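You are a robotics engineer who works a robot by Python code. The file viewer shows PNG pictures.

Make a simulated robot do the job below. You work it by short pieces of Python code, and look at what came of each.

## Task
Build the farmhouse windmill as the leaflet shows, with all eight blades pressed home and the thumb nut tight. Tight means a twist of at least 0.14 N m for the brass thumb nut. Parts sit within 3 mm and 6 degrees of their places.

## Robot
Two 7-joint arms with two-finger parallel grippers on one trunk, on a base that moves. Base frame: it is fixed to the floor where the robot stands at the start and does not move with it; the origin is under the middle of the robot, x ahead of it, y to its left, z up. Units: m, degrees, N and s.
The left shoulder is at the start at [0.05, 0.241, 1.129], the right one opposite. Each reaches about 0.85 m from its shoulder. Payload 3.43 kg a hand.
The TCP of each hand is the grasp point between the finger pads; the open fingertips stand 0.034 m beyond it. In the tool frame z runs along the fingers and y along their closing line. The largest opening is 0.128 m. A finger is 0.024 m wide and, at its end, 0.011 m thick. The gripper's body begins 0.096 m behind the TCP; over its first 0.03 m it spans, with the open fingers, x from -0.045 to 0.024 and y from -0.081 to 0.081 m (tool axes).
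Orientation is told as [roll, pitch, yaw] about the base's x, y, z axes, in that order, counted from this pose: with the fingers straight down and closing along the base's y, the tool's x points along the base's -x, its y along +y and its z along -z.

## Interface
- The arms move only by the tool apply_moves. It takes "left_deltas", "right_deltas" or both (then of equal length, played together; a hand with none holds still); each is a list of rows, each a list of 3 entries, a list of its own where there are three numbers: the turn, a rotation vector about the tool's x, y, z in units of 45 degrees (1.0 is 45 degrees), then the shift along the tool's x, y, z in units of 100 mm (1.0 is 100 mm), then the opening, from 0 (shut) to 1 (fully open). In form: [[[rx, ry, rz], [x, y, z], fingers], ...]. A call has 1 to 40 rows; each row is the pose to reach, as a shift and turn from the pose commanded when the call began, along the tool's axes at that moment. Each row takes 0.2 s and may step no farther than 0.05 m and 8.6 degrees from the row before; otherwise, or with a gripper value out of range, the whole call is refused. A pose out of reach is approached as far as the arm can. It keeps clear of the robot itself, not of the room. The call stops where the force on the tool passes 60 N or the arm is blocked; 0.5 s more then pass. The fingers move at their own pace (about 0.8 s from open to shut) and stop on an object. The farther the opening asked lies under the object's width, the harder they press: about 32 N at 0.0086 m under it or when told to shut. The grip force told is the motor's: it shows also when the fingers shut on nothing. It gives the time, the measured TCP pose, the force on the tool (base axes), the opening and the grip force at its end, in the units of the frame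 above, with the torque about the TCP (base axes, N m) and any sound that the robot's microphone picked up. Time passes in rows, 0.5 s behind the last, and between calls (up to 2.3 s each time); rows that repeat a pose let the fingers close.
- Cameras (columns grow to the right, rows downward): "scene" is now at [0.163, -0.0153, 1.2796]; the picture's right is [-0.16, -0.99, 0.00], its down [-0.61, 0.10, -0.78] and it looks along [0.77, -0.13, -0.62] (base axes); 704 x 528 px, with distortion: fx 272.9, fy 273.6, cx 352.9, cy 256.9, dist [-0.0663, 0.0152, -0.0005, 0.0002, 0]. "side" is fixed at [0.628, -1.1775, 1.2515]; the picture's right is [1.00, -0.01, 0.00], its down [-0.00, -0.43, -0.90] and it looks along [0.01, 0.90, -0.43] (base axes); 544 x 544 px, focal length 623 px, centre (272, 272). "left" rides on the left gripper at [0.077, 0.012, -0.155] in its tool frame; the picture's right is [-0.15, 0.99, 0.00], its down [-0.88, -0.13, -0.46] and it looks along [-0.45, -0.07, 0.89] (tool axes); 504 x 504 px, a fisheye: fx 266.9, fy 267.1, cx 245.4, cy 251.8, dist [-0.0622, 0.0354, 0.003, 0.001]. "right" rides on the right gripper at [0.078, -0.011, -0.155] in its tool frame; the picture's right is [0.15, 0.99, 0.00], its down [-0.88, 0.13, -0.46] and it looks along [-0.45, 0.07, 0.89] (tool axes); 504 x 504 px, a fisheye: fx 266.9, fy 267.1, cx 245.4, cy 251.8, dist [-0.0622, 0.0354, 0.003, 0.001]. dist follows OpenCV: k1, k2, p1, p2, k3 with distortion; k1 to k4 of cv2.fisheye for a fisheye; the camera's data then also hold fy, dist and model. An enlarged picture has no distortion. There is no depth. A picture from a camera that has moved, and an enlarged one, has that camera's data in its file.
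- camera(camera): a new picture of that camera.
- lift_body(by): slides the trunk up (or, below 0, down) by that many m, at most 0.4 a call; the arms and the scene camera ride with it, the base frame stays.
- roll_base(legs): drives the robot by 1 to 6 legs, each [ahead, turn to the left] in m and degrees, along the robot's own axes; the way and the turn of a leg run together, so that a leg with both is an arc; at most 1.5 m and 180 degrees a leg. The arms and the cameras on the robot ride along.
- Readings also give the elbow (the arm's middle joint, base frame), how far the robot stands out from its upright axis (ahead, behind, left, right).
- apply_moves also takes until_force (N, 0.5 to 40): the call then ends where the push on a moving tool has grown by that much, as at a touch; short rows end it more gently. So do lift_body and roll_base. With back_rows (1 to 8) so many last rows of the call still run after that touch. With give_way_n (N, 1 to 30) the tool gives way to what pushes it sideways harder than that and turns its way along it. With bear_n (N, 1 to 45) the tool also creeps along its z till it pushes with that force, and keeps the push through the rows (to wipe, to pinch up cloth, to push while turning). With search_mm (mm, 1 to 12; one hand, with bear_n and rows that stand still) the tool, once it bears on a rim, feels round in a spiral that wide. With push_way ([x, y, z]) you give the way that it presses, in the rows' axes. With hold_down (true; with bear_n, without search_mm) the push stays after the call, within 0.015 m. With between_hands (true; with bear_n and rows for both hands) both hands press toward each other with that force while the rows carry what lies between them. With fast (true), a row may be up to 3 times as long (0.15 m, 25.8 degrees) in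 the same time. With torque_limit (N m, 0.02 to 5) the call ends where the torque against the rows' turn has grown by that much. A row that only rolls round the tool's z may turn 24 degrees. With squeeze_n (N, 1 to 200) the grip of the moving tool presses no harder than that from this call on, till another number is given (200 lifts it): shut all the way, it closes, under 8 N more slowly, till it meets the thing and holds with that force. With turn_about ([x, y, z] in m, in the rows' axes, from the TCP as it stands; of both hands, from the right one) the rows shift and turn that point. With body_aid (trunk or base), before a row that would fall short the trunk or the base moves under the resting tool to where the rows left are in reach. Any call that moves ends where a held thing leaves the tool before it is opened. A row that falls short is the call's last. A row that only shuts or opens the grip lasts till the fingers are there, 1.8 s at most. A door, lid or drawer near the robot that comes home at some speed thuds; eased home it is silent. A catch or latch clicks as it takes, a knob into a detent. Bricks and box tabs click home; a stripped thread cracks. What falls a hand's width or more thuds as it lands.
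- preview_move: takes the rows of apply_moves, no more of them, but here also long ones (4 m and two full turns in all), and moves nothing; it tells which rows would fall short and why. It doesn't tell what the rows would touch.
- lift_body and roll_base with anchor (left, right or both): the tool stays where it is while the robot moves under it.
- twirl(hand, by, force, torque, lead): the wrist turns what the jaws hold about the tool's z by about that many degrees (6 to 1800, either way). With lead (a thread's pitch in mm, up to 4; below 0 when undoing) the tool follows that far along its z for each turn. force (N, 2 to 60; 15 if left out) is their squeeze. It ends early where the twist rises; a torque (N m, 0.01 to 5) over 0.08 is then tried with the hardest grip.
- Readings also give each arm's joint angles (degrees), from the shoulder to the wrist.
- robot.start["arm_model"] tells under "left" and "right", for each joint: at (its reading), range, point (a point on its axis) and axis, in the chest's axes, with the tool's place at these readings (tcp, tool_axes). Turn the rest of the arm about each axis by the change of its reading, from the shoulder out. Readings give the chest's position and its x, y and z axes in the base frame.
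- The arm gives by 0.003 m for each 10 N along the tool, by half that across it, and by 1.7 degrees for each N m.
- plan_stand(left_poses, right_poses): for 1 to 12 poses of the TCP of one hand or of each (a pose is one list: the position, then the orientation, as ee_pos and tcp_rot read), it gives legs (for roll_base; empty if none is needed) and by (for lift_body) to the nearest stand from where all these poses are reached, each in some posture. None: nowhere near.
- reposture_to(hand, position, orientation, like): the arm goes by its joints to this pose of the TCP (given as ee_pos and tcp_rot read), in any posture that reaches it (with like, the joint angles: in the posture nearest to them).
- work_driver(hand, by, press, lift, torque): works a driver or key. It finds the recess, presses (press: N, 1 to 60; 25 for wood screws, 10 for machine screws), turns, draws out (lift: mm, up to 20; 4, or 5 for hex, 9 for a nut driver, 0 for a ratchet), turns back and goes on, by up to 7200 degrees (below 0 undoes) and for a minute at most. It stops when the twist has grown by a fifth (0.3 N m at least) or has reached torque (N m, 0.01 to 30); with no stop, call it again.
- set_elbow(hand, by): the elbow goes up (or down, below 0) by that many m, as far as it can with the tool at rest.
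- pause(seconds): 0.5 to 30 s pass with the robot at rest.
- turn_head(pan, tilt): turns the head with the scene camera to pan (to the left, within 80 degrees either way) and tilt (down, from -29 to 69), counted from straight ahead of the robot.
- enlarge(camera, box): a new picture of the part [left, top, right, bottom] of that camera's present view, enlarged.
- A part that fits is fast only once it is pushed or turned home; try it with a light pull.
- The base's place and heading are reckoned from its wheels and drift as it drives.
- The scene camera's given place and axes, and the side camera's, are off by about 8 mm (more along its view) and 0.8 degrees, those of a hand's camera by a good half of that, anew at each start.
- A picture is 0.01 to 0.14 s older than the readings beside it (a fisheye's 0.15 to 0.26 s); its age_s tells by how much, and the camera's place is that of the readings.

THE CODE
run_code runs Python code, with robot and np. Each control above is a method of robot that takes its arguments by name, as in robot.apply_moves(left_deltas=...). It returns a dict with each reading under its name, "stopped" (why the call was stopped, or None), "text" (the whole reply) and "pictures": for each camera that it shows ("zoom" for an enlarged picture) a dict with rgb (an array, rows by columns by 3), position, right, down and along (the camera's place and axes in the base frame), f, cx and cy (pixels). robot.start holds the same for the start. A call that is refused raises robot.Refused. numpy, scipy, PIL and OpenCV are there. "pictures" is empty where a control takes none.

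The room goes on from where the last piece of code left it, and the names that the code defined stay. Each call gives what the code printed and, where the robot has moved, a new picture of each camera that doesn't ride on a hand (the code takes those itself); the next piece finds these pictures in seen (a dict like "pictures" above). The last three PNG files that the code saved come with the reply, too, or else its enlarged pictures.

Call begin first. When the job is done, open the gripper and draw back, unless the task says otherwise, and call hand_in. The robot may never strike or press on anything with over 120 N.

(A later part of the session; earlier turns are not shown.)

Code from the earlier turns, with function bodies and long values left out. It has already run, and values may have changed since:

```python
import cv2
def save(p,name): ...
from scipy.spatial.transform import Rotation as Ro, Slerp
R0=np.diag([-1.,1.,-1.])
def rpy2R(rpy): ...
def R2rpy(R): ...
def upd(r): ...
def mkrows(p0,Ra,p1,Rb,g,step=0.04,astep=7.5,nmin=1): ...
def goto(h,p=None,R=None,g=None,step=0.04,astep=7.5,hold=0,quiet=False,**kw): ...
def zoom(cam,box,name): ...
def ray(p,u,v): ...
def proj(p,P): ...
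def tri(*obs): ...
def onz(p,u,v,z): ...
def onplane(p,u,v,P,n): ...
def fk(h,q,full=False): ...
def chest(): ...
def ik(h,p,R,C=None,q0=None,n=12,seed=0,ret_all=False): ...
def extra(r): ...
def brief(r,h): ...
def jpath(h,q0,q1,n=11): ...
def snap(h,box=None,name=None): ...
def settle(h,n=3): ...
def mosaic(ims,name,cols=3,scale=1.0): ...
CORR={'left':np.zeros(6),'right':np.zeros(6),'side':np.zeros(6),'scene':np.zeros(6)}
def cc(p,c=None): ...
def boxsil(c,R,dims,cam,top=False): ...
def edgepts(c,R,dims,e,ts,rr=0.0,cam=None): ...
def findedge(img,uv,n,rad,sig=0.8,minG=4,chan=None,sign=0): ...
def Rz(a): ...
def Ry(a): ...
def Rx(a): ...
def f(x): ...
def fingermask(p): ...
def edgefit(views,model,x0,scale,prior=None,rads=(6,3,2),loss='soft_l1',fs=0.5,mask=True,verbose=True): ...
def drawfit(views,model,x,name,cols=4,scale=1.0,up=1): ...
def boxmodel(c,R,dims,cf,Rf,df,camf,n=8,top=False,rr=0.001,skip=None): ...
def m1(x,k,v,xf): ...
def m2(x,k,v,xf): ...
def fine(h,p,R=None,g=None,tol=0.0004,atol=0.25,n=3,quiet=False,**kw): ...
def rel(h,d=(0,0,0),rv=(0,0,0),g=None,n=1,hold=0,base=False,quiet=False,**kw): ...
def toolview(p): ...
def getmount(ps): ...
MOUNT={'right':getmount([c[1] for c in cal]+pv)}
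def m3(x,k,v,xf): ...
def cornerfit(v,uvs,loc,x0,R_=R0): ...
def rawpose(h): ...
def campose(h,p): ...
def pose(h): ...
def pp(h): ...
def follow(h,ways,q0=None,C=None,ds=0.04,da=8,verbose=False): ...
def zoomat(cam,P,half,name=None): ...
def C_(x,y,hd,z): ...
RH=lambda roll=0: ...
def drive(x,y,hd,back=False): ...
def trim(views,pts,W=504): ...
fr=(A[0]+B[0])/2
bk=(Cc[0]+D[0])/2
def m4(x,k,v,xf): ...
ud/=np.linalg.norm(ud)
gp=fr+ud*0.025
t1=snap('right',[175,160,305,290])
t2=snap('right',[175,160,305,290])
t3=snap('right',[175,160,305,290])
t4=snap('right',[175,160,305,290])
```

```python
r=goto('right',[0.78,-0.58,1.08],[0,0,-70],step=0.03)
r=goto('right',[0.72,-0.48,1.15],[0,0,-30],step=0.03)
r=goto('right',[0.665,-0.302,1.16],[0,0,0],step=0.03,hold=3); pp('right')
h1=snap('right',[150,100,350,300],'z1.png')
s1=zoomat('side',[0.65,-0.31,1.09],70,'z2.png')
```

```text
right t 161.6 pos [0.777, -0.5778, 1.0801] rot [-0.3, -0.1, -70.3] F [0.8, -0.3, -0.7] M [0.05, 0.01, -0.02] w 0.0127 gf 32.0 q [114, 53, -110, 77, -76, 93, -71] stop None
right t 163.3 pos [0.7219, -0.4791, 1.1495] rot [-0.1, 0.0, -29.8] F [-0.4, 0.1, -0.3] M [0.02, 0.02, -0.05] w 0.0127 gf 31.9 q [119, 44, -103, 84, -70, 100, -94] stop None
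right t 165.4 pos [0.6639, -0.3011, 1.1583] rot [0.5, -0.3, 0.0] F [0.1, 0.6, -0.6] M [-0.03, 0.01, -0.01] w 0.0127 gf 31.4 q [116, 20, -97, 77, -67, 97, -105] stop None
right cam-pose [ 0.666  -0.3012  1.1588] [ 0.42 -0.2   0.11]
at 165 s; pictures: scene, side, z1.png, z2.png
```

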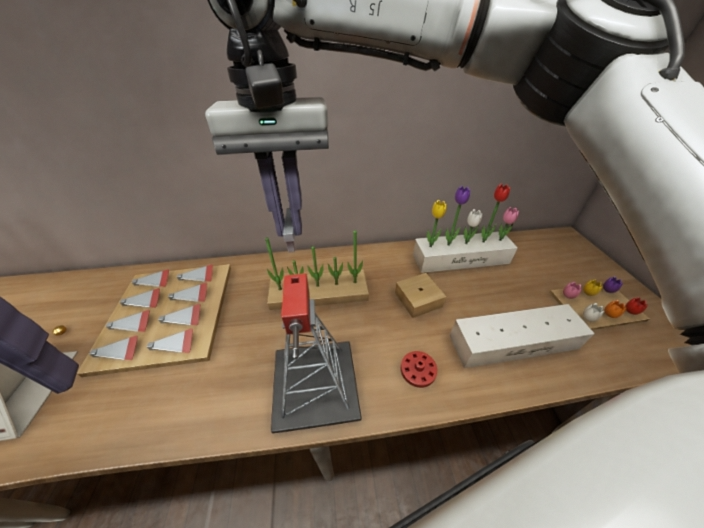

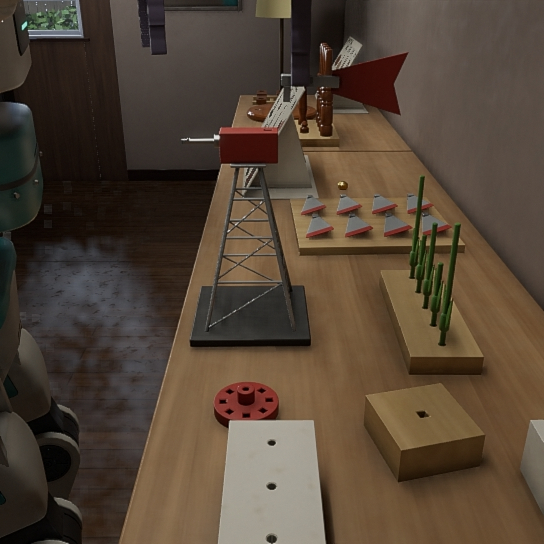

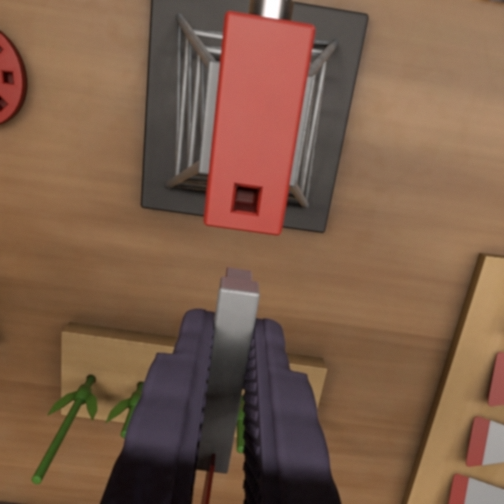

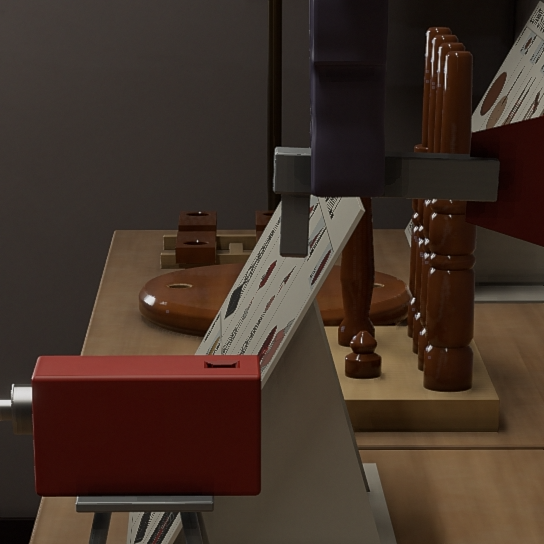

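```python
c1=cc(h1)
hc=[onz(c1,*u,1.067) for u in [(226,12),(315,24),(281,235),(205,224)]]; print(hc)
print('head yaw',np.degrees(np.arctan2(*((hc[2]+hc[3])-(hc[0]+hc[1]))[1::-1])))
ho=[onz(c1,*u,1.067) for u in [(233,182),(263,186),(259,215),(230,211)]]; print(ho,np.mean(ho,0))
sp=lambda u,v,y=-0.3017: onplane(s1,u,v,[0,y,0],[0,1,0])
print('side: peg tip',sp(294,256,-0.3067),'hole',sp(222,364.5),'bar bottom',sp(290,192,-0.308),'bar top',sp(290,154,-0.308),'finger',sp(349,197,-0.319), sp(280,250),sp(308,250))
p_,R_=pose('right')
for dz in (0.056,0.058,0.060):
    print(dz,[onz(c1,*u,p_[2]-dz) for u in [(227,268),(251,271)]])
print('bar',[onz(c1,*u,p_[2]-0.0225) for u in [(221,287),(258,292),(229,472),(198,467)]])
```

```text
[array([ 0.5549, -0.3194,  1.067 ]), array([ 0.5535, -0.285 ,  1.067 ]), array([ 0.634 , -0.2832,  1.067 ]), array([ 0.6343, -0.3178,  1.067 ])]
head yaw 1.2181131914334804
[array([ 0.6149, -0.3079,  1.067 ]), array([ 0.6146, -0.2948,  1.067 ]), array([ 0.6268, -0.2945,  1.067 ]), array([ 0.6271, -0.3075,  1.067 ])] [ 0.62085  -0.301175  1.067   ]
side: peg tip [ 0.65746436 -0.3067      1.09550074] hole [ 0.63198097 -0.3017      1.05620455] bar bottom [ 0.65580471 -0.308       1.11759192] bar top [ 0.65568455 -0.308       1.13034232] finger [ 0.67579469 -0.319       1.11758303] [ 0.65264816 -0.3017      1.09669915] [ 0.66257728 -0.3017      1.09668019]
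0.056 [array([ 0.6432, -0.3059,  1.1028]), array([ 0.6429, -0.2963,  1.1028])]
0.058 [array([ 0.6437, -0.3059,  1.1008]), array([ 0.6435, -0.2961,  1.1008])]
0.06 [array([ 0.6442, -0.3058,  1.0988]), array([ 0.644 , -0.296 ,  1.0988])]
bar [array([ 0.6413, -0.3077,  1.1363]), array([ 0.6411, -0.2949,  1.1363]), array([ 0.7172, -0.294 ,  1.1363]), array([ 0.7166, -0.3068,  1.1363])]
at 165 s; pictures: none, as the robot has not moved
```

```python
r=rel('right',[-0.026,0,-0.034],[0,0,0.5],base=True,n=5,hold=3); pp('right')
h1=snap('right',[200,165,290,255],'z1.png')
s1=zoomat('side',[0.635,-0.31,1.07],45,'z2.png')
```

```text
right t 167.0 pos [0.6389, -0.303, 1.1246] rot [-0.1, -0.3, 0.5] F [0.7, 0.6, 0.1] M [0.02, 0.0, 0.03] w 0.0127 gf 32.1 q [114, 22, -98, 86, -68, 93, -100] stop None
right cam-pose [ 0.6398 -0.3025  1.1246] [-0.18 -0.17  0.51]
at 167 s; pictures: scene, side, z1.png, z2.png
```

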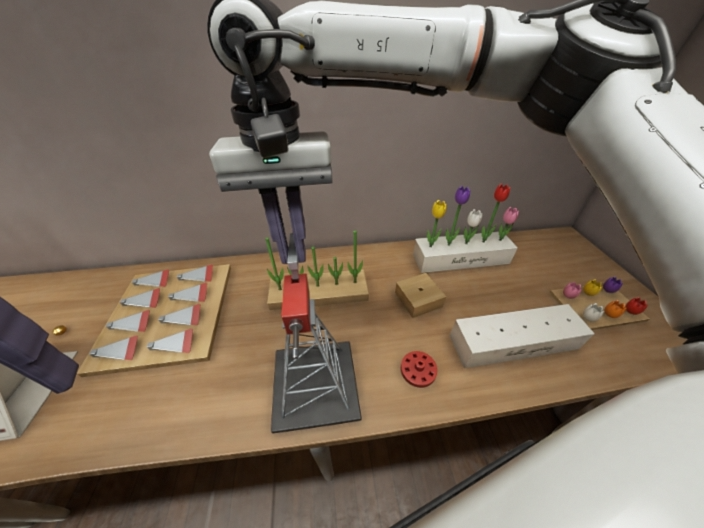

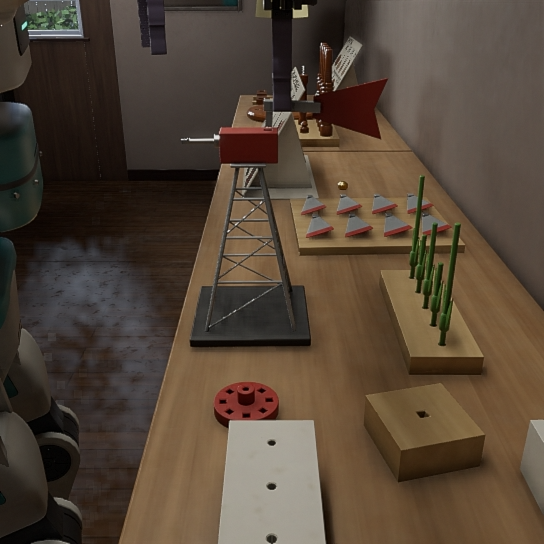

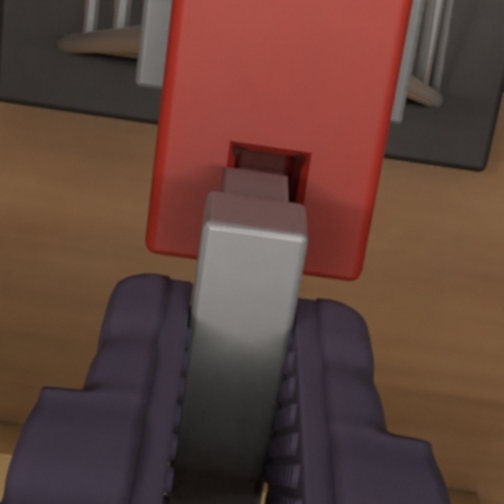

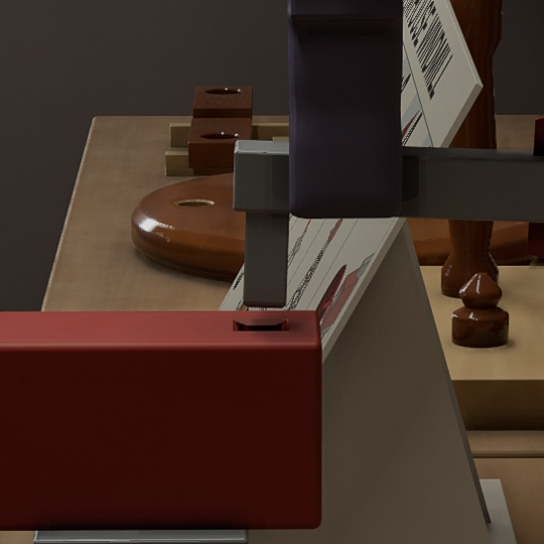

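```python
r=rel('right',[-0.001,0.0016,-0.002],base=True,n=2,hold=3)
h1=snap('right',[200,165,290,255])
r=rel('right',[0,0,-0.028],base=True,n=20,until_force=5); pp('right')
h2=snap('right',[200,165,290,255]); mosaic([h1,h2],'z1.png',2,0.7)
s1=zoomat('side',[0.635,-0.31,1.07],45,'z2.png')
```

```text
right t 168.1 pos [0.6373, -0.3019, 1.1227] rot [-0.1, -0.3, 0.5] F [0.6, 0.2, 0.2] M [-0.02, 0.03, 0.01] w 0.0127 gf 31.6 q [114, 22, -98, 87, -68, 93, -100] stop None
right t 172.8 pos [0.6371, -0.3014, 1.0996] rot [0.0, -0.6, 0.5] F [-0.1, 0.3, 1.1] M [0.0, -0.01, 0.02] w 0.0127 gf 31.9 q [113, 22, -100, 89, -70, 90, -99] stop stopped in row 20 (right hand): the force on the tool changed by as much as was asked; the commanded pose now lies on the row's line, as far along as the tool got stopped in row 20 (right hand): the force on the tool changed by as much as was asked; the commanded pose now lies on the row's line, as far along as the tool got
right cam-pose [ 0.6391 -0.3009  1.0993] [-0.07 -0.57  0.55]
at 173 s; pictures: scene, side, z1.png, z2.png
```

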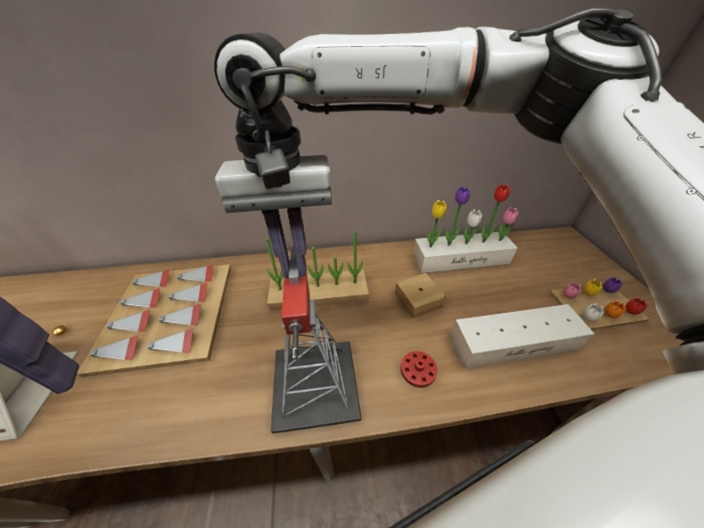

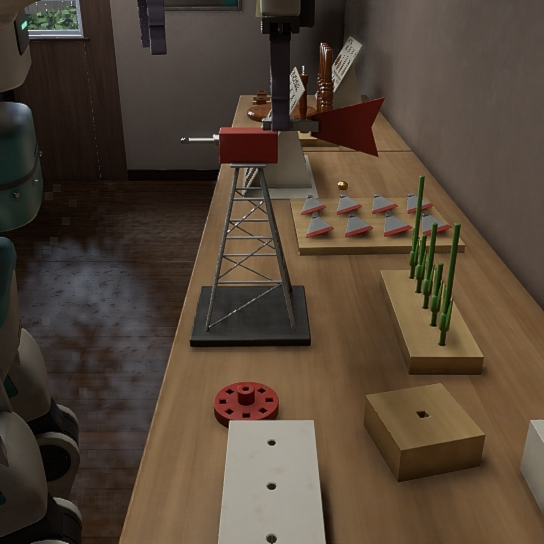

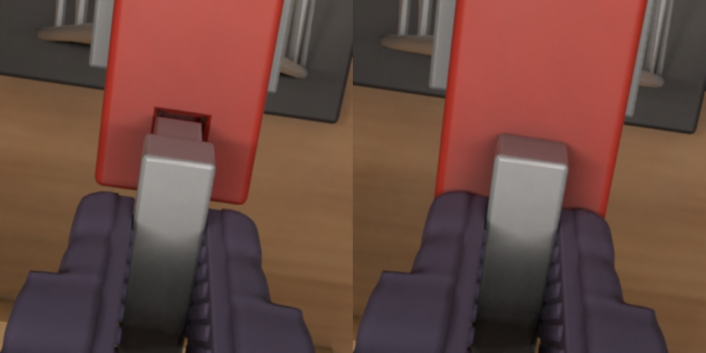

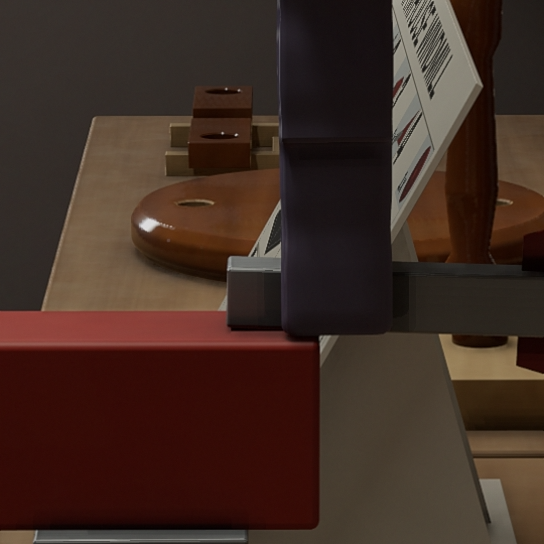

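```python
r=rel('right',g=0.25,hold=4)
r=rel('right',[0,0,0.025],base=True,n=3,hold=1)
r=rel('right',[-0.018,0,0],base=True,g=0.0,n=2,hold=4)
r=rel('right',[0,0,-0.022],base=True,n=20,until_force=12); pp('right')
s1=zoomat('side',[0.635,-0.31,1.07],45)
r=rel('right',[0,0,0.05],base=True,n=5,hold=1)
s2=zoomat('side',[0.635,-0.31,1.07],45); mosaic([s1,s2],'z1.png',2)
s3=zoomat('side',[0.65,-0.31,1.05],115,'z2.png')
```

```text
right t 174.3 pos [0.6366, -0.3008, 1.0996] rot [0.0, -0.6, 0.5] F [-0.2, -0.2, -0.1] M [0.03, 0.06, 0.01] w 0.0321 gf 0.0 q [113, 22, -100, 89, -70, 90, -98] stop None
right t 175.3 pos [0.6362, -0.3, 1.1238] rot [0.0, -0.5, 0.5] F [1.4, 0.3, -0.5] M [0.02, -0.04, 0.03] w 0.0321 gf 0.1 q [114, 22, -98, 87, -68, 92, -99] stop None
right t 176.6 pos [0.6183, -0.3009, 1.1235] rot [0.0, -0.5, 0.5] F [-0.7, 0.6, 0.3] M [0.0, 0.02, -0.03] w 0.0002 gf 25.4 q [115, 22, -98, 91, -68, 92, -96] stop None
right t 180.6 pos [0.6179, -0.2998, 1.1114] rot [0.0, -0.5, 0.5] F [-0.3, 0.9, 2.0] M [0.0, 0.03, -0.02] w 0.0002 gf 25.0 q [114, 22, -98, 92, -68, 91, -96] stop stopped in row 17 (right hand): the force on the tool changed by as much as was asked; the commanded pose now lies on the row's line, as far along as the tool got stopped in row 17 (right hand): the force on the tool changed by as much as was asked; the commanded pose now lies on the row's line, as far along as the tool got
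right cam-pose [ 0.6204 -0.3005  1.1117] [-0.04 -0.54  0.49]
right t 182.0 pos [0.6194, -0.3007, 1.1622] rot [0.0, -0.6, 0.5] F [0.4, 0.0, -0.7] M [0.01, -0.01, -0.01] w 0.0002 gf 25.3 q [118, 21, -95, 87, -65, 97, -98] stop None
at 182 s; pictures: scene, side, z1.png, z2.png
```

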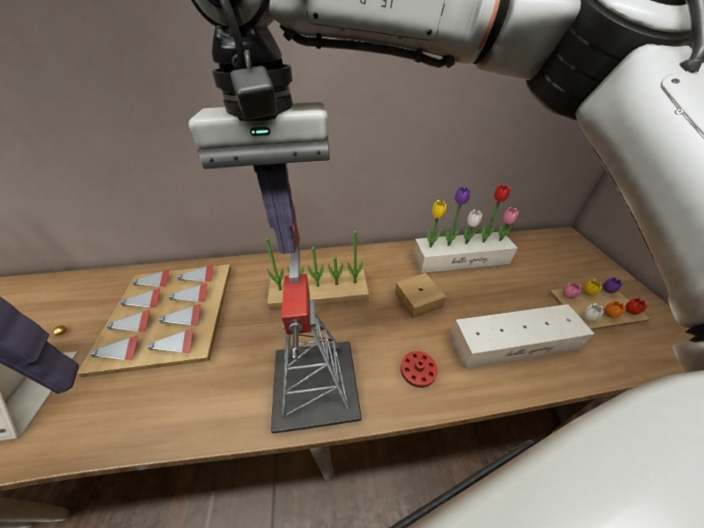

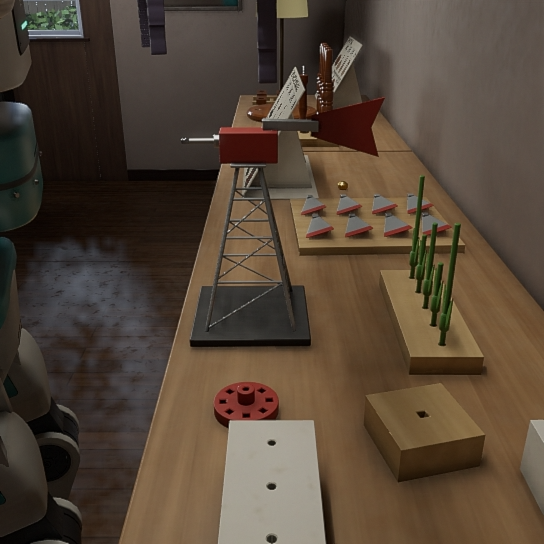

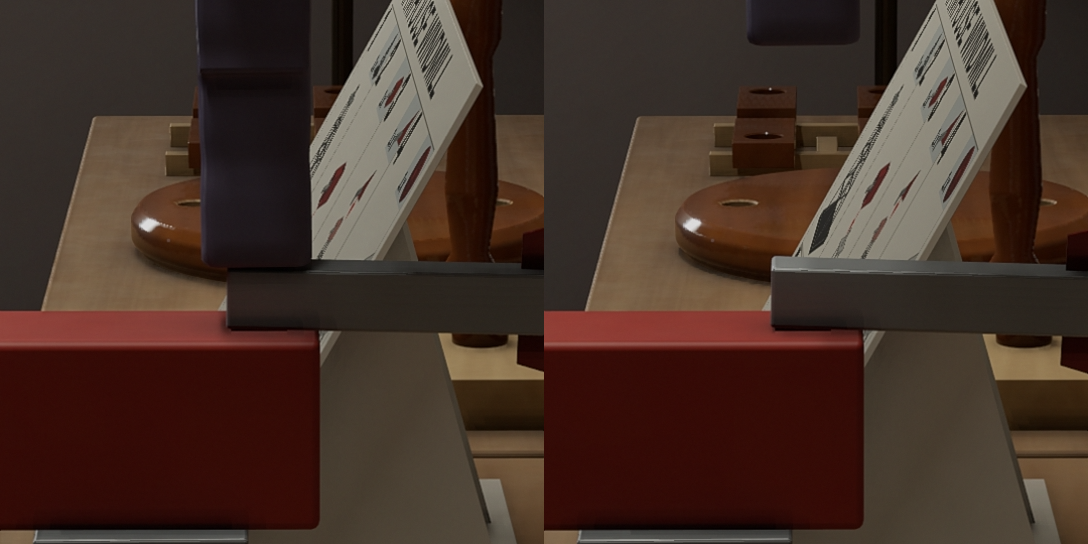

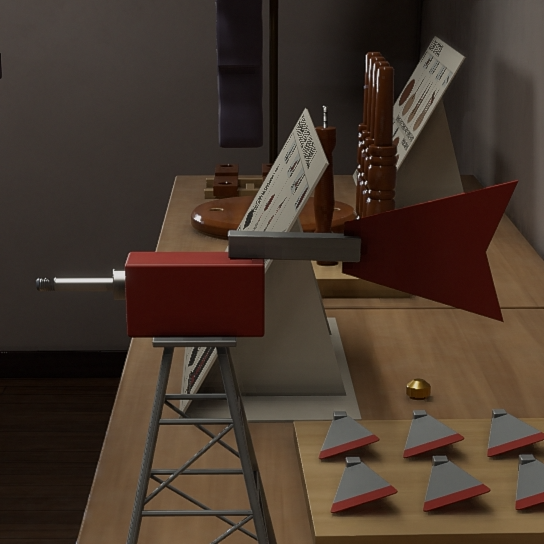

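```python
r=rel('right',[-0.025,0,0],base=True,n=2)
r=rel('right',[0,0,-0.057],base=True,n=6,hold=2)
def shaft_tip():
    z=snap('side',[170,110,260,200]); return z
ref=shaft_tip()
def shift(a,b,box):
    x0,y0,x1,y1=box
    A=cv2.cvtColor(a['rgb'].astype(np.uint8),cv2.COLOR_RGB2GRAY).astype(np.float32);B=cv2.cvtColor(b['rgb'].astype(np.uint8),cv2.COLOR_RGB2GRAY).astype(np.float32)
    m=cv2.matchTemplate(B,A[y0:y1,x0:x1],cv2.TM_CCOEFF_NORMED); _,mx,_,(i,j)=cv2.minMaxLoc(m)
    sub=lambda a,b,c:(a-c)/(2*(a-2*b+c)+1e-9)
    return np.array([i+sub(*m[j,i-1:i+2])-x0,j+sub(*m[j-1:j+2,i])-y0]),mx
r=rel('right',[0.014,0,0],base=True,n=14,until_force=2)
for k in range(6):
    r=rel('right',[0.0007,0,0],base=True,n=1,hold=5,quiet=True)
    sh,_=shift(ref,shaft_tip(),(50,140,200,220)); sh=sh/ref['f']*900
    print(r['right_force'],np.round(sh,2))
    if abs(sh[0])>1.5: break
r=rel('right',[-0.008,0,0],base=True,n=10,hold=2)
print(shift(ref,shaft_tip(),(50,140,200,220))); save(ref,'z1.png')
```

```text
right t 182.8 pos [0.5944, -0.2983, 1.161] rot [0.0, -0.6, 0.5] F [-0.4, 0.7, -0.4] M [-0.01, 0.03, -0.01] w 0.0002 gf 25.0 q [118, 22, -94, 92, -64, 96, -93] stop None
right t 184.5 pos [0.5932, -0.3002, 1.1061] rot [0.0, -0.6, 0.5] F [0.8, 0.4, -0.1] M [-0.01, 0.01, 0.02] w 0.0002 gf 25.3 q [114, 23, -98, 97, -68, 90, -91] stop None
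right t 186.9 pos [0.6012, -0.3001, 1.1059] rot [0.0, -0.5, 0.5] F [-0.8, -0.3, 0.1] M [0.02, 0.02, 0.0] w 0.0002 gf 24.8 q [114, 23, -98, 96, -69, 90, -92] stop stopped in row 9 (right hand): the force on the tool changed by as much as was asked; the commanded pose now lies on the row's line, as far along as the tool got stopped in row 9 (right hand): the force on the tool changed by as much as was asked; the commanded pose now lies on the row's line, as far along as the tool got
[-0.5, -0.4, -0.3] [ 0.59 -2.66]
[-1.6, 0.7, -0.4] [ 0.67 -3.11]
[-2.7, 0.0, 0.7] [ 0.68 -3.22]
[-4.6, 0.3, 0.0] [ 0.69 -3.35]
[-4.8, -0.3, 0.0] [ 0.7  -3.48]
[-5.7, -0.4, 1.0] [ 0.73 -3.58]
right t 197.2 pos [0.5967, -0.2997, 1.1055] rot [0.0, -0.6, 0.5] F [0.1, 0.8, -0.8] M [0.01, 0.04, 0.01] w 0.0002 gf 25.3 q [114, 23, -97, 96, -69, 90, -91] stop None
(array([-0.44555664,  0.6396942 ], dtype=float32), 0.9928170442581177)
at 197 s; pictures: scene, side, z1.png
```

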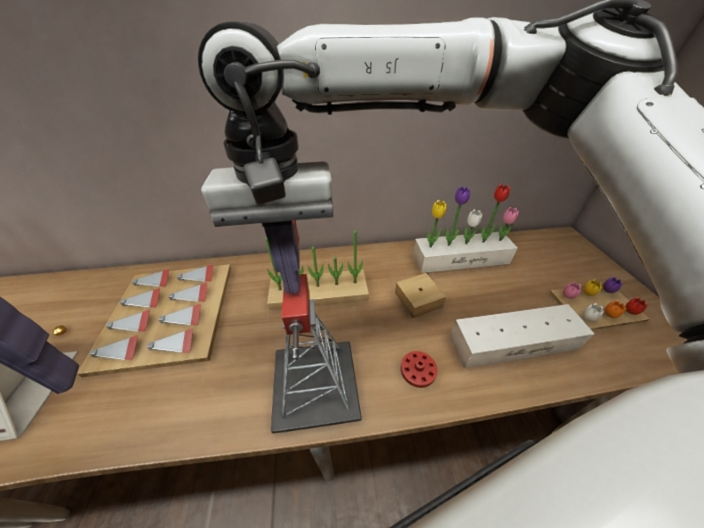

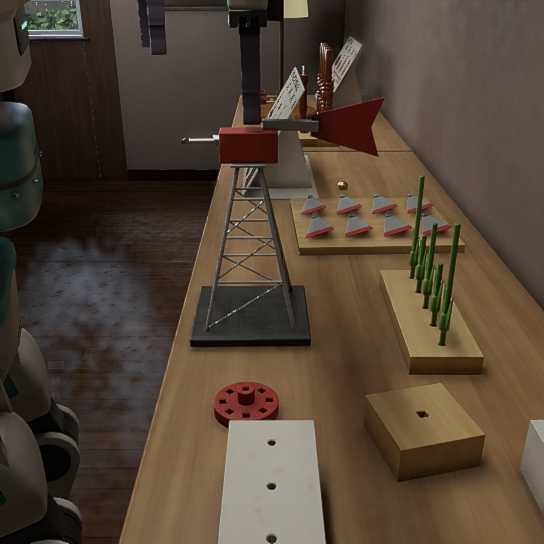

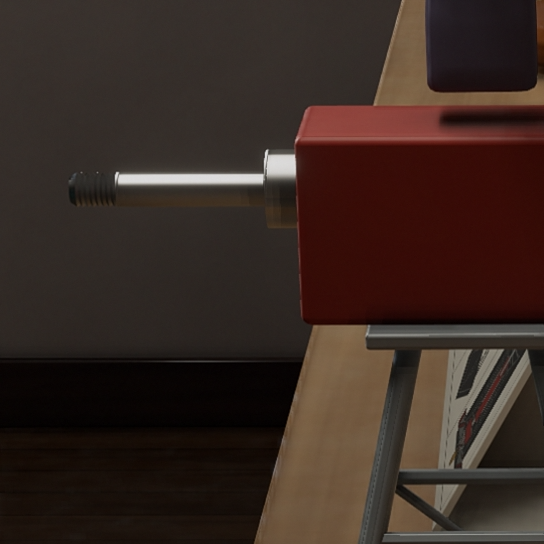

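```python
r=rel('right',[0.008,0,0],base=True,n=10,hold=2)
for k in range(12):
    r=rel('right',[0.001,0,0],base=True,n=1,hold=5,quiet=True)
    cur=shaft_tip()
    sh,_=shift(ref,cur,(50,140,200,220)); sh2,_=shift(ref,cur,(350,400,520,530))
    print(r['right_force'],np.round(sh/ref['f']*900,2),np.round(sh2/ref['f']*900,2))
    if abs(sh2[0]/ref['f']*900)>0.8 or r['right_force'][0]<-15: break
r=rel('right',[-0.008-0.001*(k+1),0,0],base=True,n=20,hold=2)
cur=shaft_tip();print(shift(ref,cur,(50,140,200,220)),shift(ref,cur,(350,400,520,530)))
```

```text
right t 199.7 pos [0.6013, -0.2997, 1.1054] rot [-0.2, -0.1, 0.7] F [-4.8, 0.7, 0.4] M [-0.01, 0.19, 0.02] w 0.0002 gf 24.7 q [113, 23, -97, 95, -69, 90, -93] stop None
[-7.7, -0.3, 0.4] [ 0.8  -3.68] [0. 0.]
[-8.7, 0.4, 0.3] [ 0.84 -3.81] [0.01 0.  ]
[-10.2, 0.4, 1.4] [ 2.5  -4.77] [ 0.45 -0.68]
[-9.6, -0.8, 0.9] [ 3.49 -5.31] [ 0.44 -0.81]
[-9.7, -0.8, 0.9] [ 4.21 -5.69] [ 0.73 -1.11]
[-9.6, -0.1, 2.2] [ 5.16 -6.18] [ 0.73 -1.24]
[-9.0, 0.1, 0.4] [ 5.94 -6.57] [ 1.01 -1.56]
right t 213.3 pos [0.596, -0.3002, 1.1041] rot [0.3, -0.3, 0.2] F [-0.2, -0.1, 0.8] M [-0.02, 0.03, -0.03] w 0.0002 gf 25.6 q [113, 23, -97, 97, -69, 90, -91] stop None
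(array([-0.1228447 ,  0.65242004], dtype=float32), 0.99439936876297) (array([ 0.08099365, -0.0149231 ], dtype=float32), 0.995092511177063)
at 213 s; pictures: scene, side, 366_zoom.png, 369_zoom.png, 372_zoom.png
```

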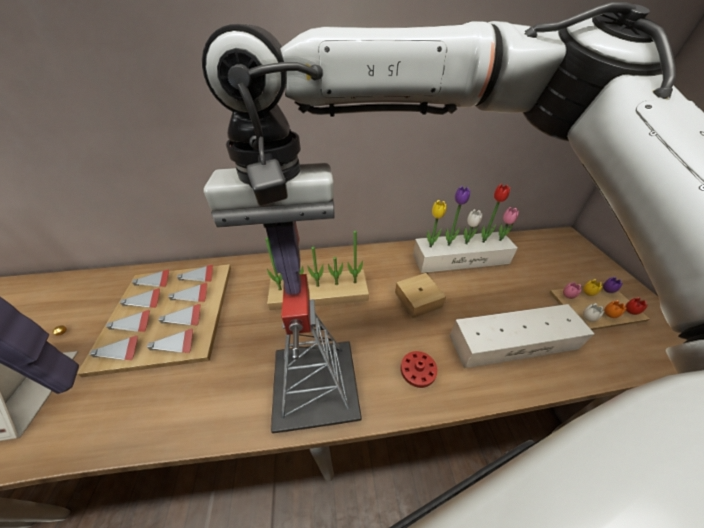

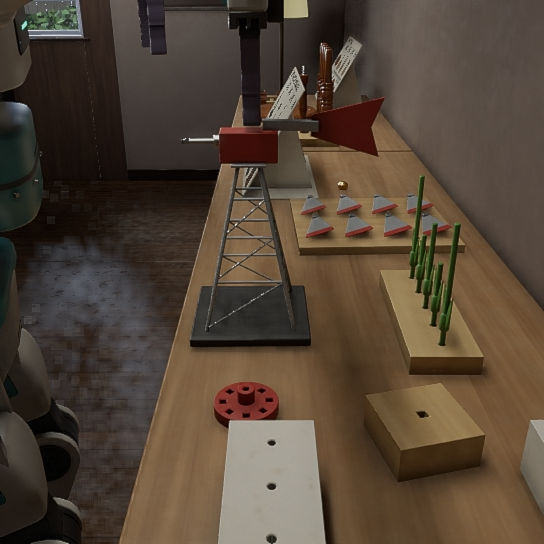

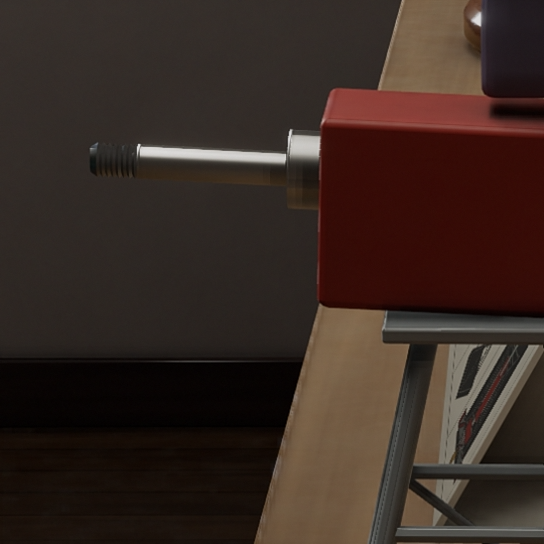

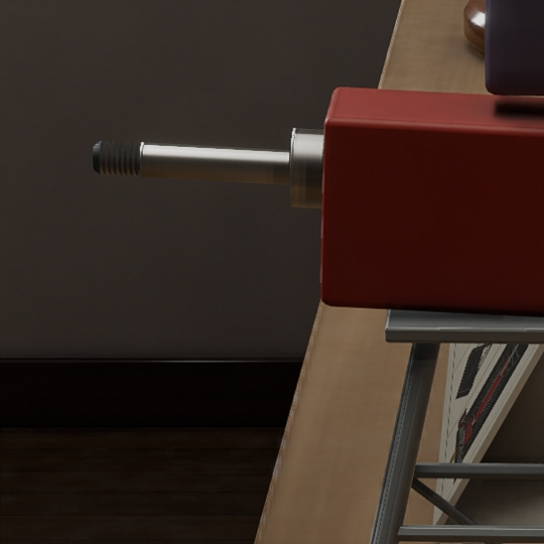

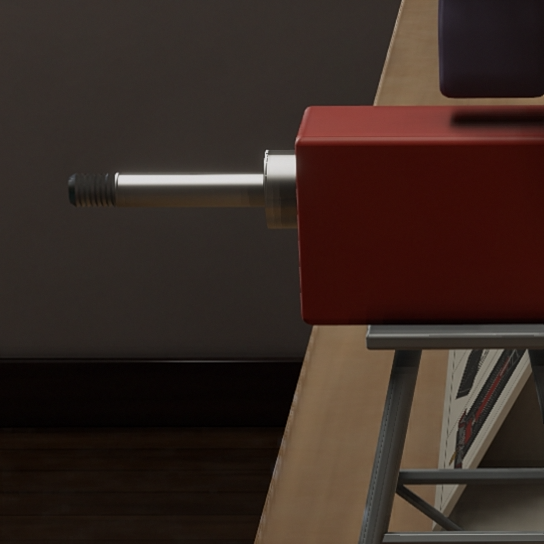

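```python
r=rel('right',[0,0,0.06],base=True,n=4)
r=goto('right',[0.60,-0.50,1.15],[0,0,0],g=0.5)
r=goto('right',[0.59,-0.535,1.0],[0,0,0])
hv=[]
for P_,rp in (([0.59,-0.535,0.89],[0,0,0]),([0.59,-0.535,0.885],[0,0,-70]),([0.59,-0.535,0.89],[0,0,-140])):
    r=goto('right',P_,rp,g=0.8,hold=3)
    hv.append(zoomat('right',[0.59,-0.535,0.78],60))
mosaic(hv,'m.png',3)
```

```text
right t 214.6 pos [0.5975, -0.2979, 1.166] rot [0.3, -0.3, 0.2] F [-0.2, 0.0, -0.5] M [0.0, -0.01, 0.04] w 0.0002 gf 25.1 q [119, 22, -94, 90, -64, 96, -94] stop None
right t 216.2 pos [0.6007, -0.5006, 1.1511] rot [0.0, 0.0, 0.4] F [0.2, 0.5, 0.5] M [-0.03, 0.03, 0.01] w 0.0641 gf 0.1 q [120, 58, -93, 114, -66, 104, -105] stop None
right t 217.5 pos [0.5911, -0.5354, 0.9999] rot [-0.2, 0.2, -0.3] F [0.2, -0.4, 0.5] M [0.01, 0.05, -0.01] w 0.0641 gf 0.1 q [107, 70, -105, 126, -85, 87, -107] stop None
right t 218.8 pos [0.5907, -0.5376, 0.8871] rot [0.2, -0.2, 0.2] F [-0.4, -0.3, -0.3] M [0.0, 0.0, 0.0] w 0.1024 gf 0.0 q [91, 67, -112, 124, -102, 72, -105] stop None
right t 221.5 pos [0.587, -0.535, 0.8839] rot [0.1, 0.0, -70.2] F [-0.2, -0.1, 0.0] M [0.01, -0.01, 0.0] w 0.1024 gf 0.1 q [87, 67, -108, 124, -103, 73, -34] stop None
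right t 224.2 pos [0.5892, -0.5354, 0.8887] rot [-0.1, 0.0, -140.3] F [-0.5, -0.7, -0.2] M [-0.01, 0.01, 0.02] w 0.1024 gf 0.0 q [86, 68, -106, 124, -102, 75, 35] stop None
at 224 s; pictures: scene, side, m.png
```

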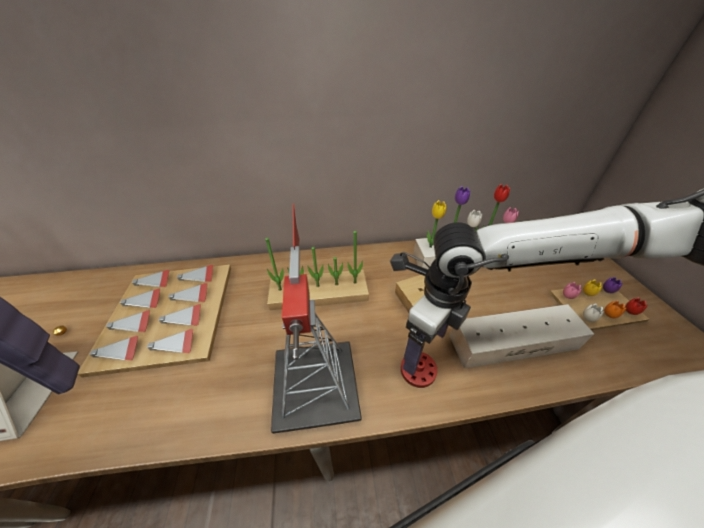

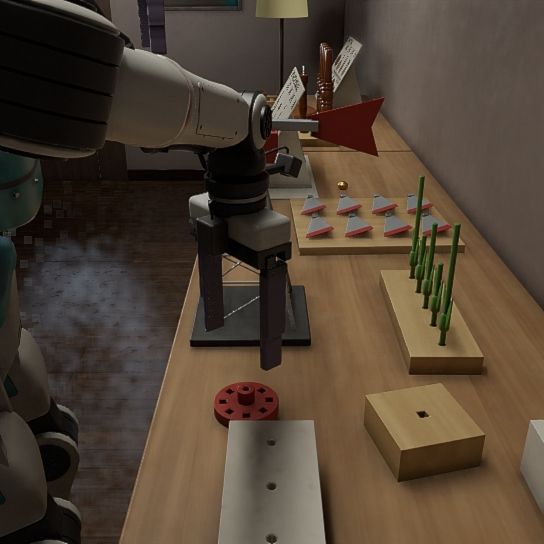

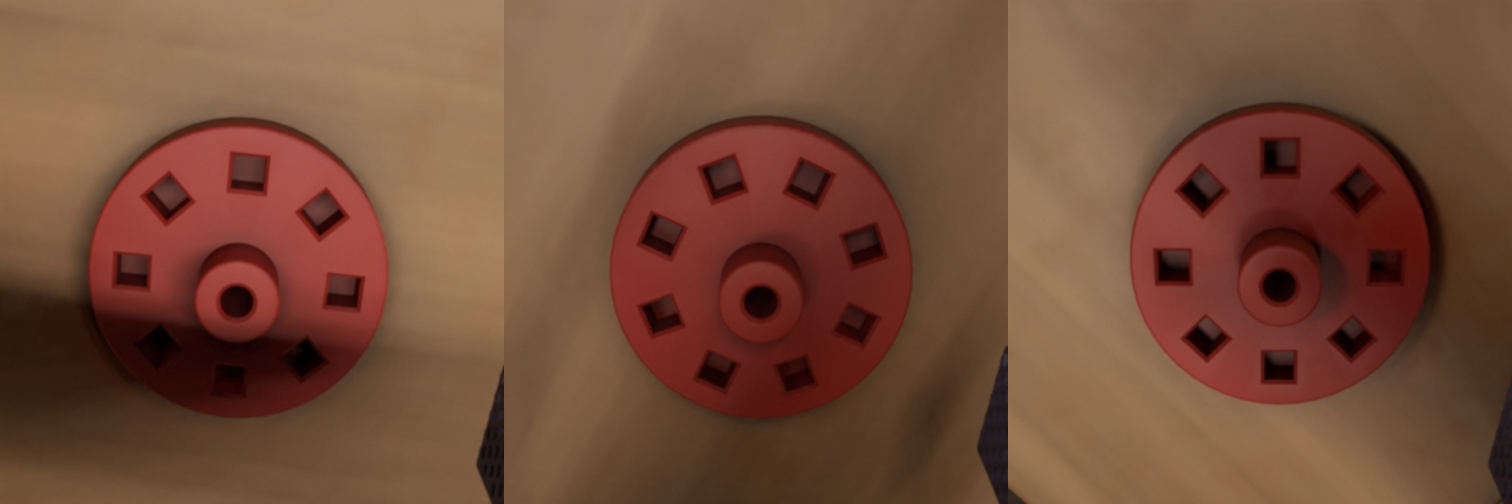

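```python
print(trim(hv,[(237,301),(761,303),(1279,286)]))
def circ(r,z,n=24,a0=0,a1=360):
    a=np.radians(np.linspace(a0,a1,n,endpoint=False)); return np.stack([r*np.cos(a),r*np.sin(a),np.full(n,z)],1),np.stack([-np.sin(a),np.cos(a),0*a],1)
def sqs(rh,s,z=0,ks=range(8),ts=(-0.5,0,0.5)):
    P=[];T=[]
    for k in ks:
        R=Rz(45*k)
        for j in range(4):
            Q=Rz(90*j)
            for t in ts:
                P.append(R@(np.array([rh,0,z])+Q@np.array([s/2,t*s/2,0]))); T.append(R@Q@np.array([0,1.,0]))
    return np.array(P),np.array(T)
def m5(x,k,v,xf):
    cam=cc(v); off=np.r_[x[9+2*k:11+2*k],0]
    R=Rz(x[3]); c=x[:3]+off
    d=cam['position']-xf[:3]; a=np.degrees(np.arctan2(d[1],d[0]))-xf[3]
    parts=[circ(x[4],0,24,a+70,a+290),sqs(x[5],x[6]),circ(x[7],x[8],16,a+90,a+270)]
    P=np.concatenate([p[0] for p in parts])@R.T+c; T=np.concatenate([p[1] for p in parts])@R.T
    return cam,P,T,dict(sig=0.7,minG=1.5)
hc_=[onz(cc(hv[0]),*u,0.775) for u in [(249,173),(229,381),(132,270),(344,291)]]; print(hc_)
c0=np.mean(hc_,0); a0=np.degrees(np.arctan2(*(hc_[1]-hc_[0])[1::-1])); print(c0,a0)
x5=edgefit(hv,m5,np.r_[c0,a0,0.04,0.0285,0.0105,0.0105,0.019,np.zeros(6)],np.r_[[1e-3]*3,1,[1e-3]*11],rads=(6,3,2),prior=lambda x:x[9:]/0.0007*0.5,mask=False)
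print(np.round(x5,4)); drawfit(hv,m5,x5,'m.png',3)
```

```text
(array([ 0.5937, -0.5382,  0.7964]), [0.0005, 0.0001, 0.0005])
[array([ 0.566, -0.54 ,  0.775]), array([ 0.6251, -0.5369,  0.775 ]), array([ 0.5967, -0.5678,  0.775 ]), array([ 0.5936, -0.5092,  0.775 ])]
[ 0.59535  -0.538475  0.775   ] 3.0026106340393612
rad 6 n [136, 125, 112] med|res| 0.92
rad 3 n [136, 136, 136] med|res| 0.71
rad 2 n [134, 136, 136] med|res| 0.46
[ 5.9390e-01 -5.3810e-01  7.7730e-01  3.0856e+00  4.1100e-02  2.9000e-02
  9.2000e-03  1.0500e-02  1.9700e-02  4.0000e-04 -4.0000e-04 -4.0000e-04
  1.0000e-04  0.0000e+00  2.0000e-04]
at 224 s; pictures: m.png
```

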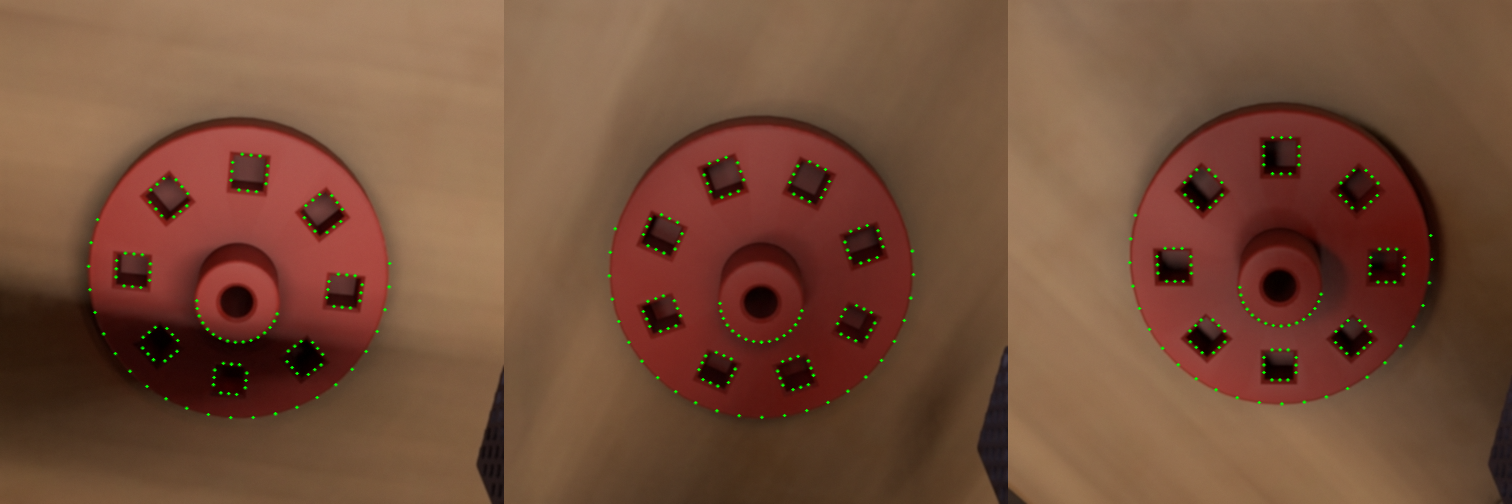

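```python
r=goto('right',[0.5938,-0.5381,0.86],[0,0,-176.9],g=0.35,hold=3); pp('right')
r=goto('right',[0.5938,-0.5381,0.817],[0,0,-176.9],step=0.01,hold=3); pp('right')
g0=snap('right',[165,130,325,290])
def m6(x,k,v,xf):
    """hub in tool frame: face centre x[:3], hub z = -tool z"""
    cam=cc(toolview(v)); R=R0@Ro.from_rotvec(np.radians([x[4],x[5],0])).as_matrix()@Rz(x[3]); c=x[:3]
    Rf=R0@Rz(xf[3]); d=Rf.T@(cam['position']-xf[:3]); a=np.degrees(np.arctan2(d[1],d[0]))
    parts=[circ(0.0408,0,48),sqs(0.029,0.0106),circ(0.0105,0.0197,16,a+90,a+270)]
    P=np.concatenate([p[0] for p in parts])@R.T+c; T=np.concatenate([p[1] for p in parts])@R.T
    return cam,P,T,dict(sig=0.8,minG=1.5)
x6=edgefit([g0],m6,[0,0,0.040,0,0,0],[1e-3]*3+[1]*3,rads=(8,4,2),prior=lambda x:x[4:6]*2); print(np.round(x6,4))
drawfit([g0],m6,x6,'z1.png',1,up=1.5)
```

```text
right t 225.9 pos [0.5936, -0.537, 0.8605] rot [0.2, 0.1, -177.0] F [-0.1, 0.2, 1.1] M [0.01, -0.02, 0.02] w 0.0447 gf 0.0 q [80, 66, -104, 121, -106, 72, 71] stop None
right cam-pose [ 0.5938 -0.5376  0.8602] [ 9.0000e-02  1.8000e-01 -1.7686e+02]
right t 227.6 pos [0.5952, -0.5383, 0.8165] rot [0.1, 0.1, -176.9] F [-0.2, -0.1, 0.0] M [0.01, 0.01, -0.03] w 0.0447 gf 0.0 q [76, 64, -107, 116, -111, 67, 72] stop None
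right cam-pose [ 0.5931 -0.5372  0.8163] [ 7.0000e-02  1.8000e-01 -1.7676e+02]
rad 8 n [145] med|res| 1.18
rad 4 n [137] med|res| 0.54
rad 2 n [133] med|res| 0.39
[-0.0005  0.0004  0.0403 -0.1488  0.0139 -0.3592]
at 228 s; pictures: scene, side, z1.png
```

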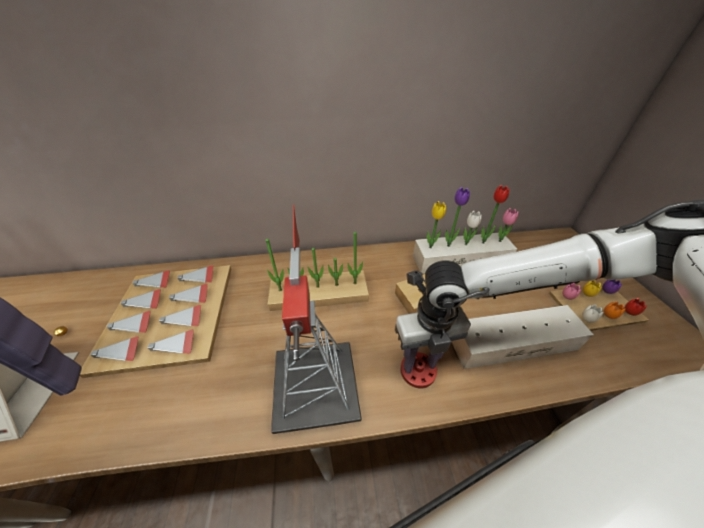

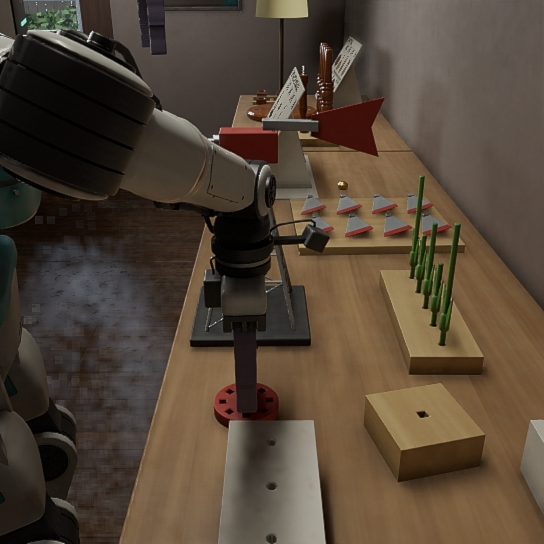

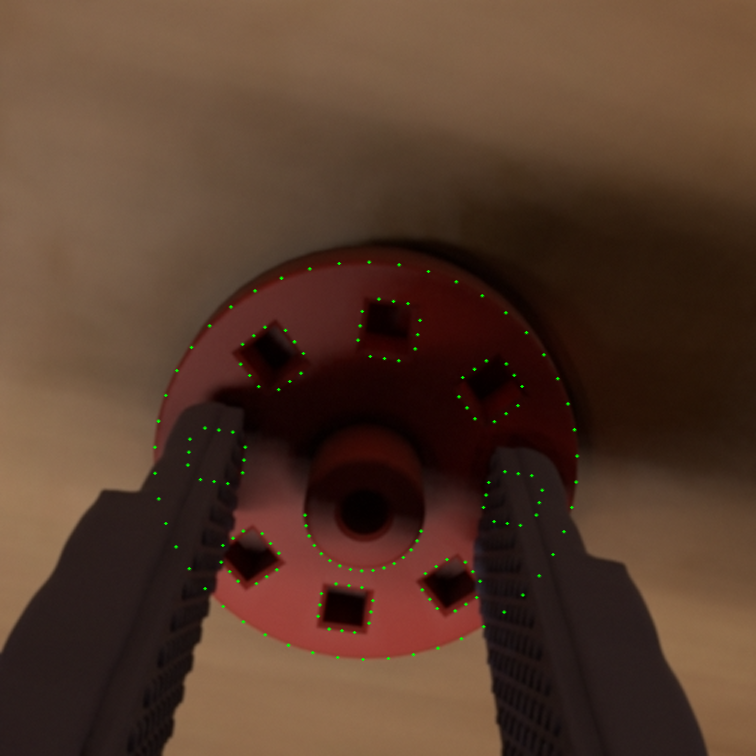

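```python
r=rel('right',[0,0,0.002],n=2,hold=1)
r=rel('right',g=0.0,hold=5)
r=rel('right',[0,0,0.03],base=True,n=10,hold=1)
g1=snap('right',[165,130,325,290])
r=rel('right',[0,0,0.10],base=True,n=6,hold=1)
g2=snap('right',[165,130,325,290])
for g_ in (g1,g2):
    x6=edgefit([g_],m6,[0,0,0.038,0,0,0],[1e-3]*3+[1]*3,rads=(8,4,2),prior=lambda x:x[4:6]*1,verbose=False); print(np.round(x6,4))
drawfit([g2],m6,x6,'z1.png',1)
```

```text
right t 228.3 pos [0.5942, -0.5372, 0.8146] rot [0.2, 0.1, -176.9] F [-0.1, -0.2, 1.0] M [-0.03, 0.03, 0.02] w 0.0447 gf 0.1 q [75, 64, -107, 116, -111, 66, 72] stop None
right t 230.1 pos [0.5942, -0.5372, 0.8143] rot [0.3, 0.1, -176.9] F [-0.1, 1.0, 0.3] M [0.0, 0.02, 0.02] w 0.021 gf 31.7 q [75, 63, -107, 116, -111, 66, 72] stop None
right t 232.4 pos [0.5939, -0.5385, 0.8438] rot [0.2, 0.2, -176.9] F [-0.1, 0.4, -0.7] M [0.02, -0.02, 0.02] w 0.021 gf 32.4 q [78, 66, -105, 119, -108, 70, 71] stop None
right t 234.3 pos [0.5965, -0.5375, 0.9439] rot [0.0, -0.2, -176.8] F [0.3, 0.0, -1.2] M [0.01, -0.02, 0.0] w 0.021 gf 31.8 q [90, 70, -99, 125, -95, 83, 69] stop None
[-9.000e-04 -4.000e-04  3.840e-02 -8.670e-02 -6.500e-02 -6.584e-01]
[-8.00e-04 -5.00e-04  3.84e-02  8.84e-02 -2.68e-02 -9.12e-01]
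at 234 s; pictures: scene, side, z1.png
```

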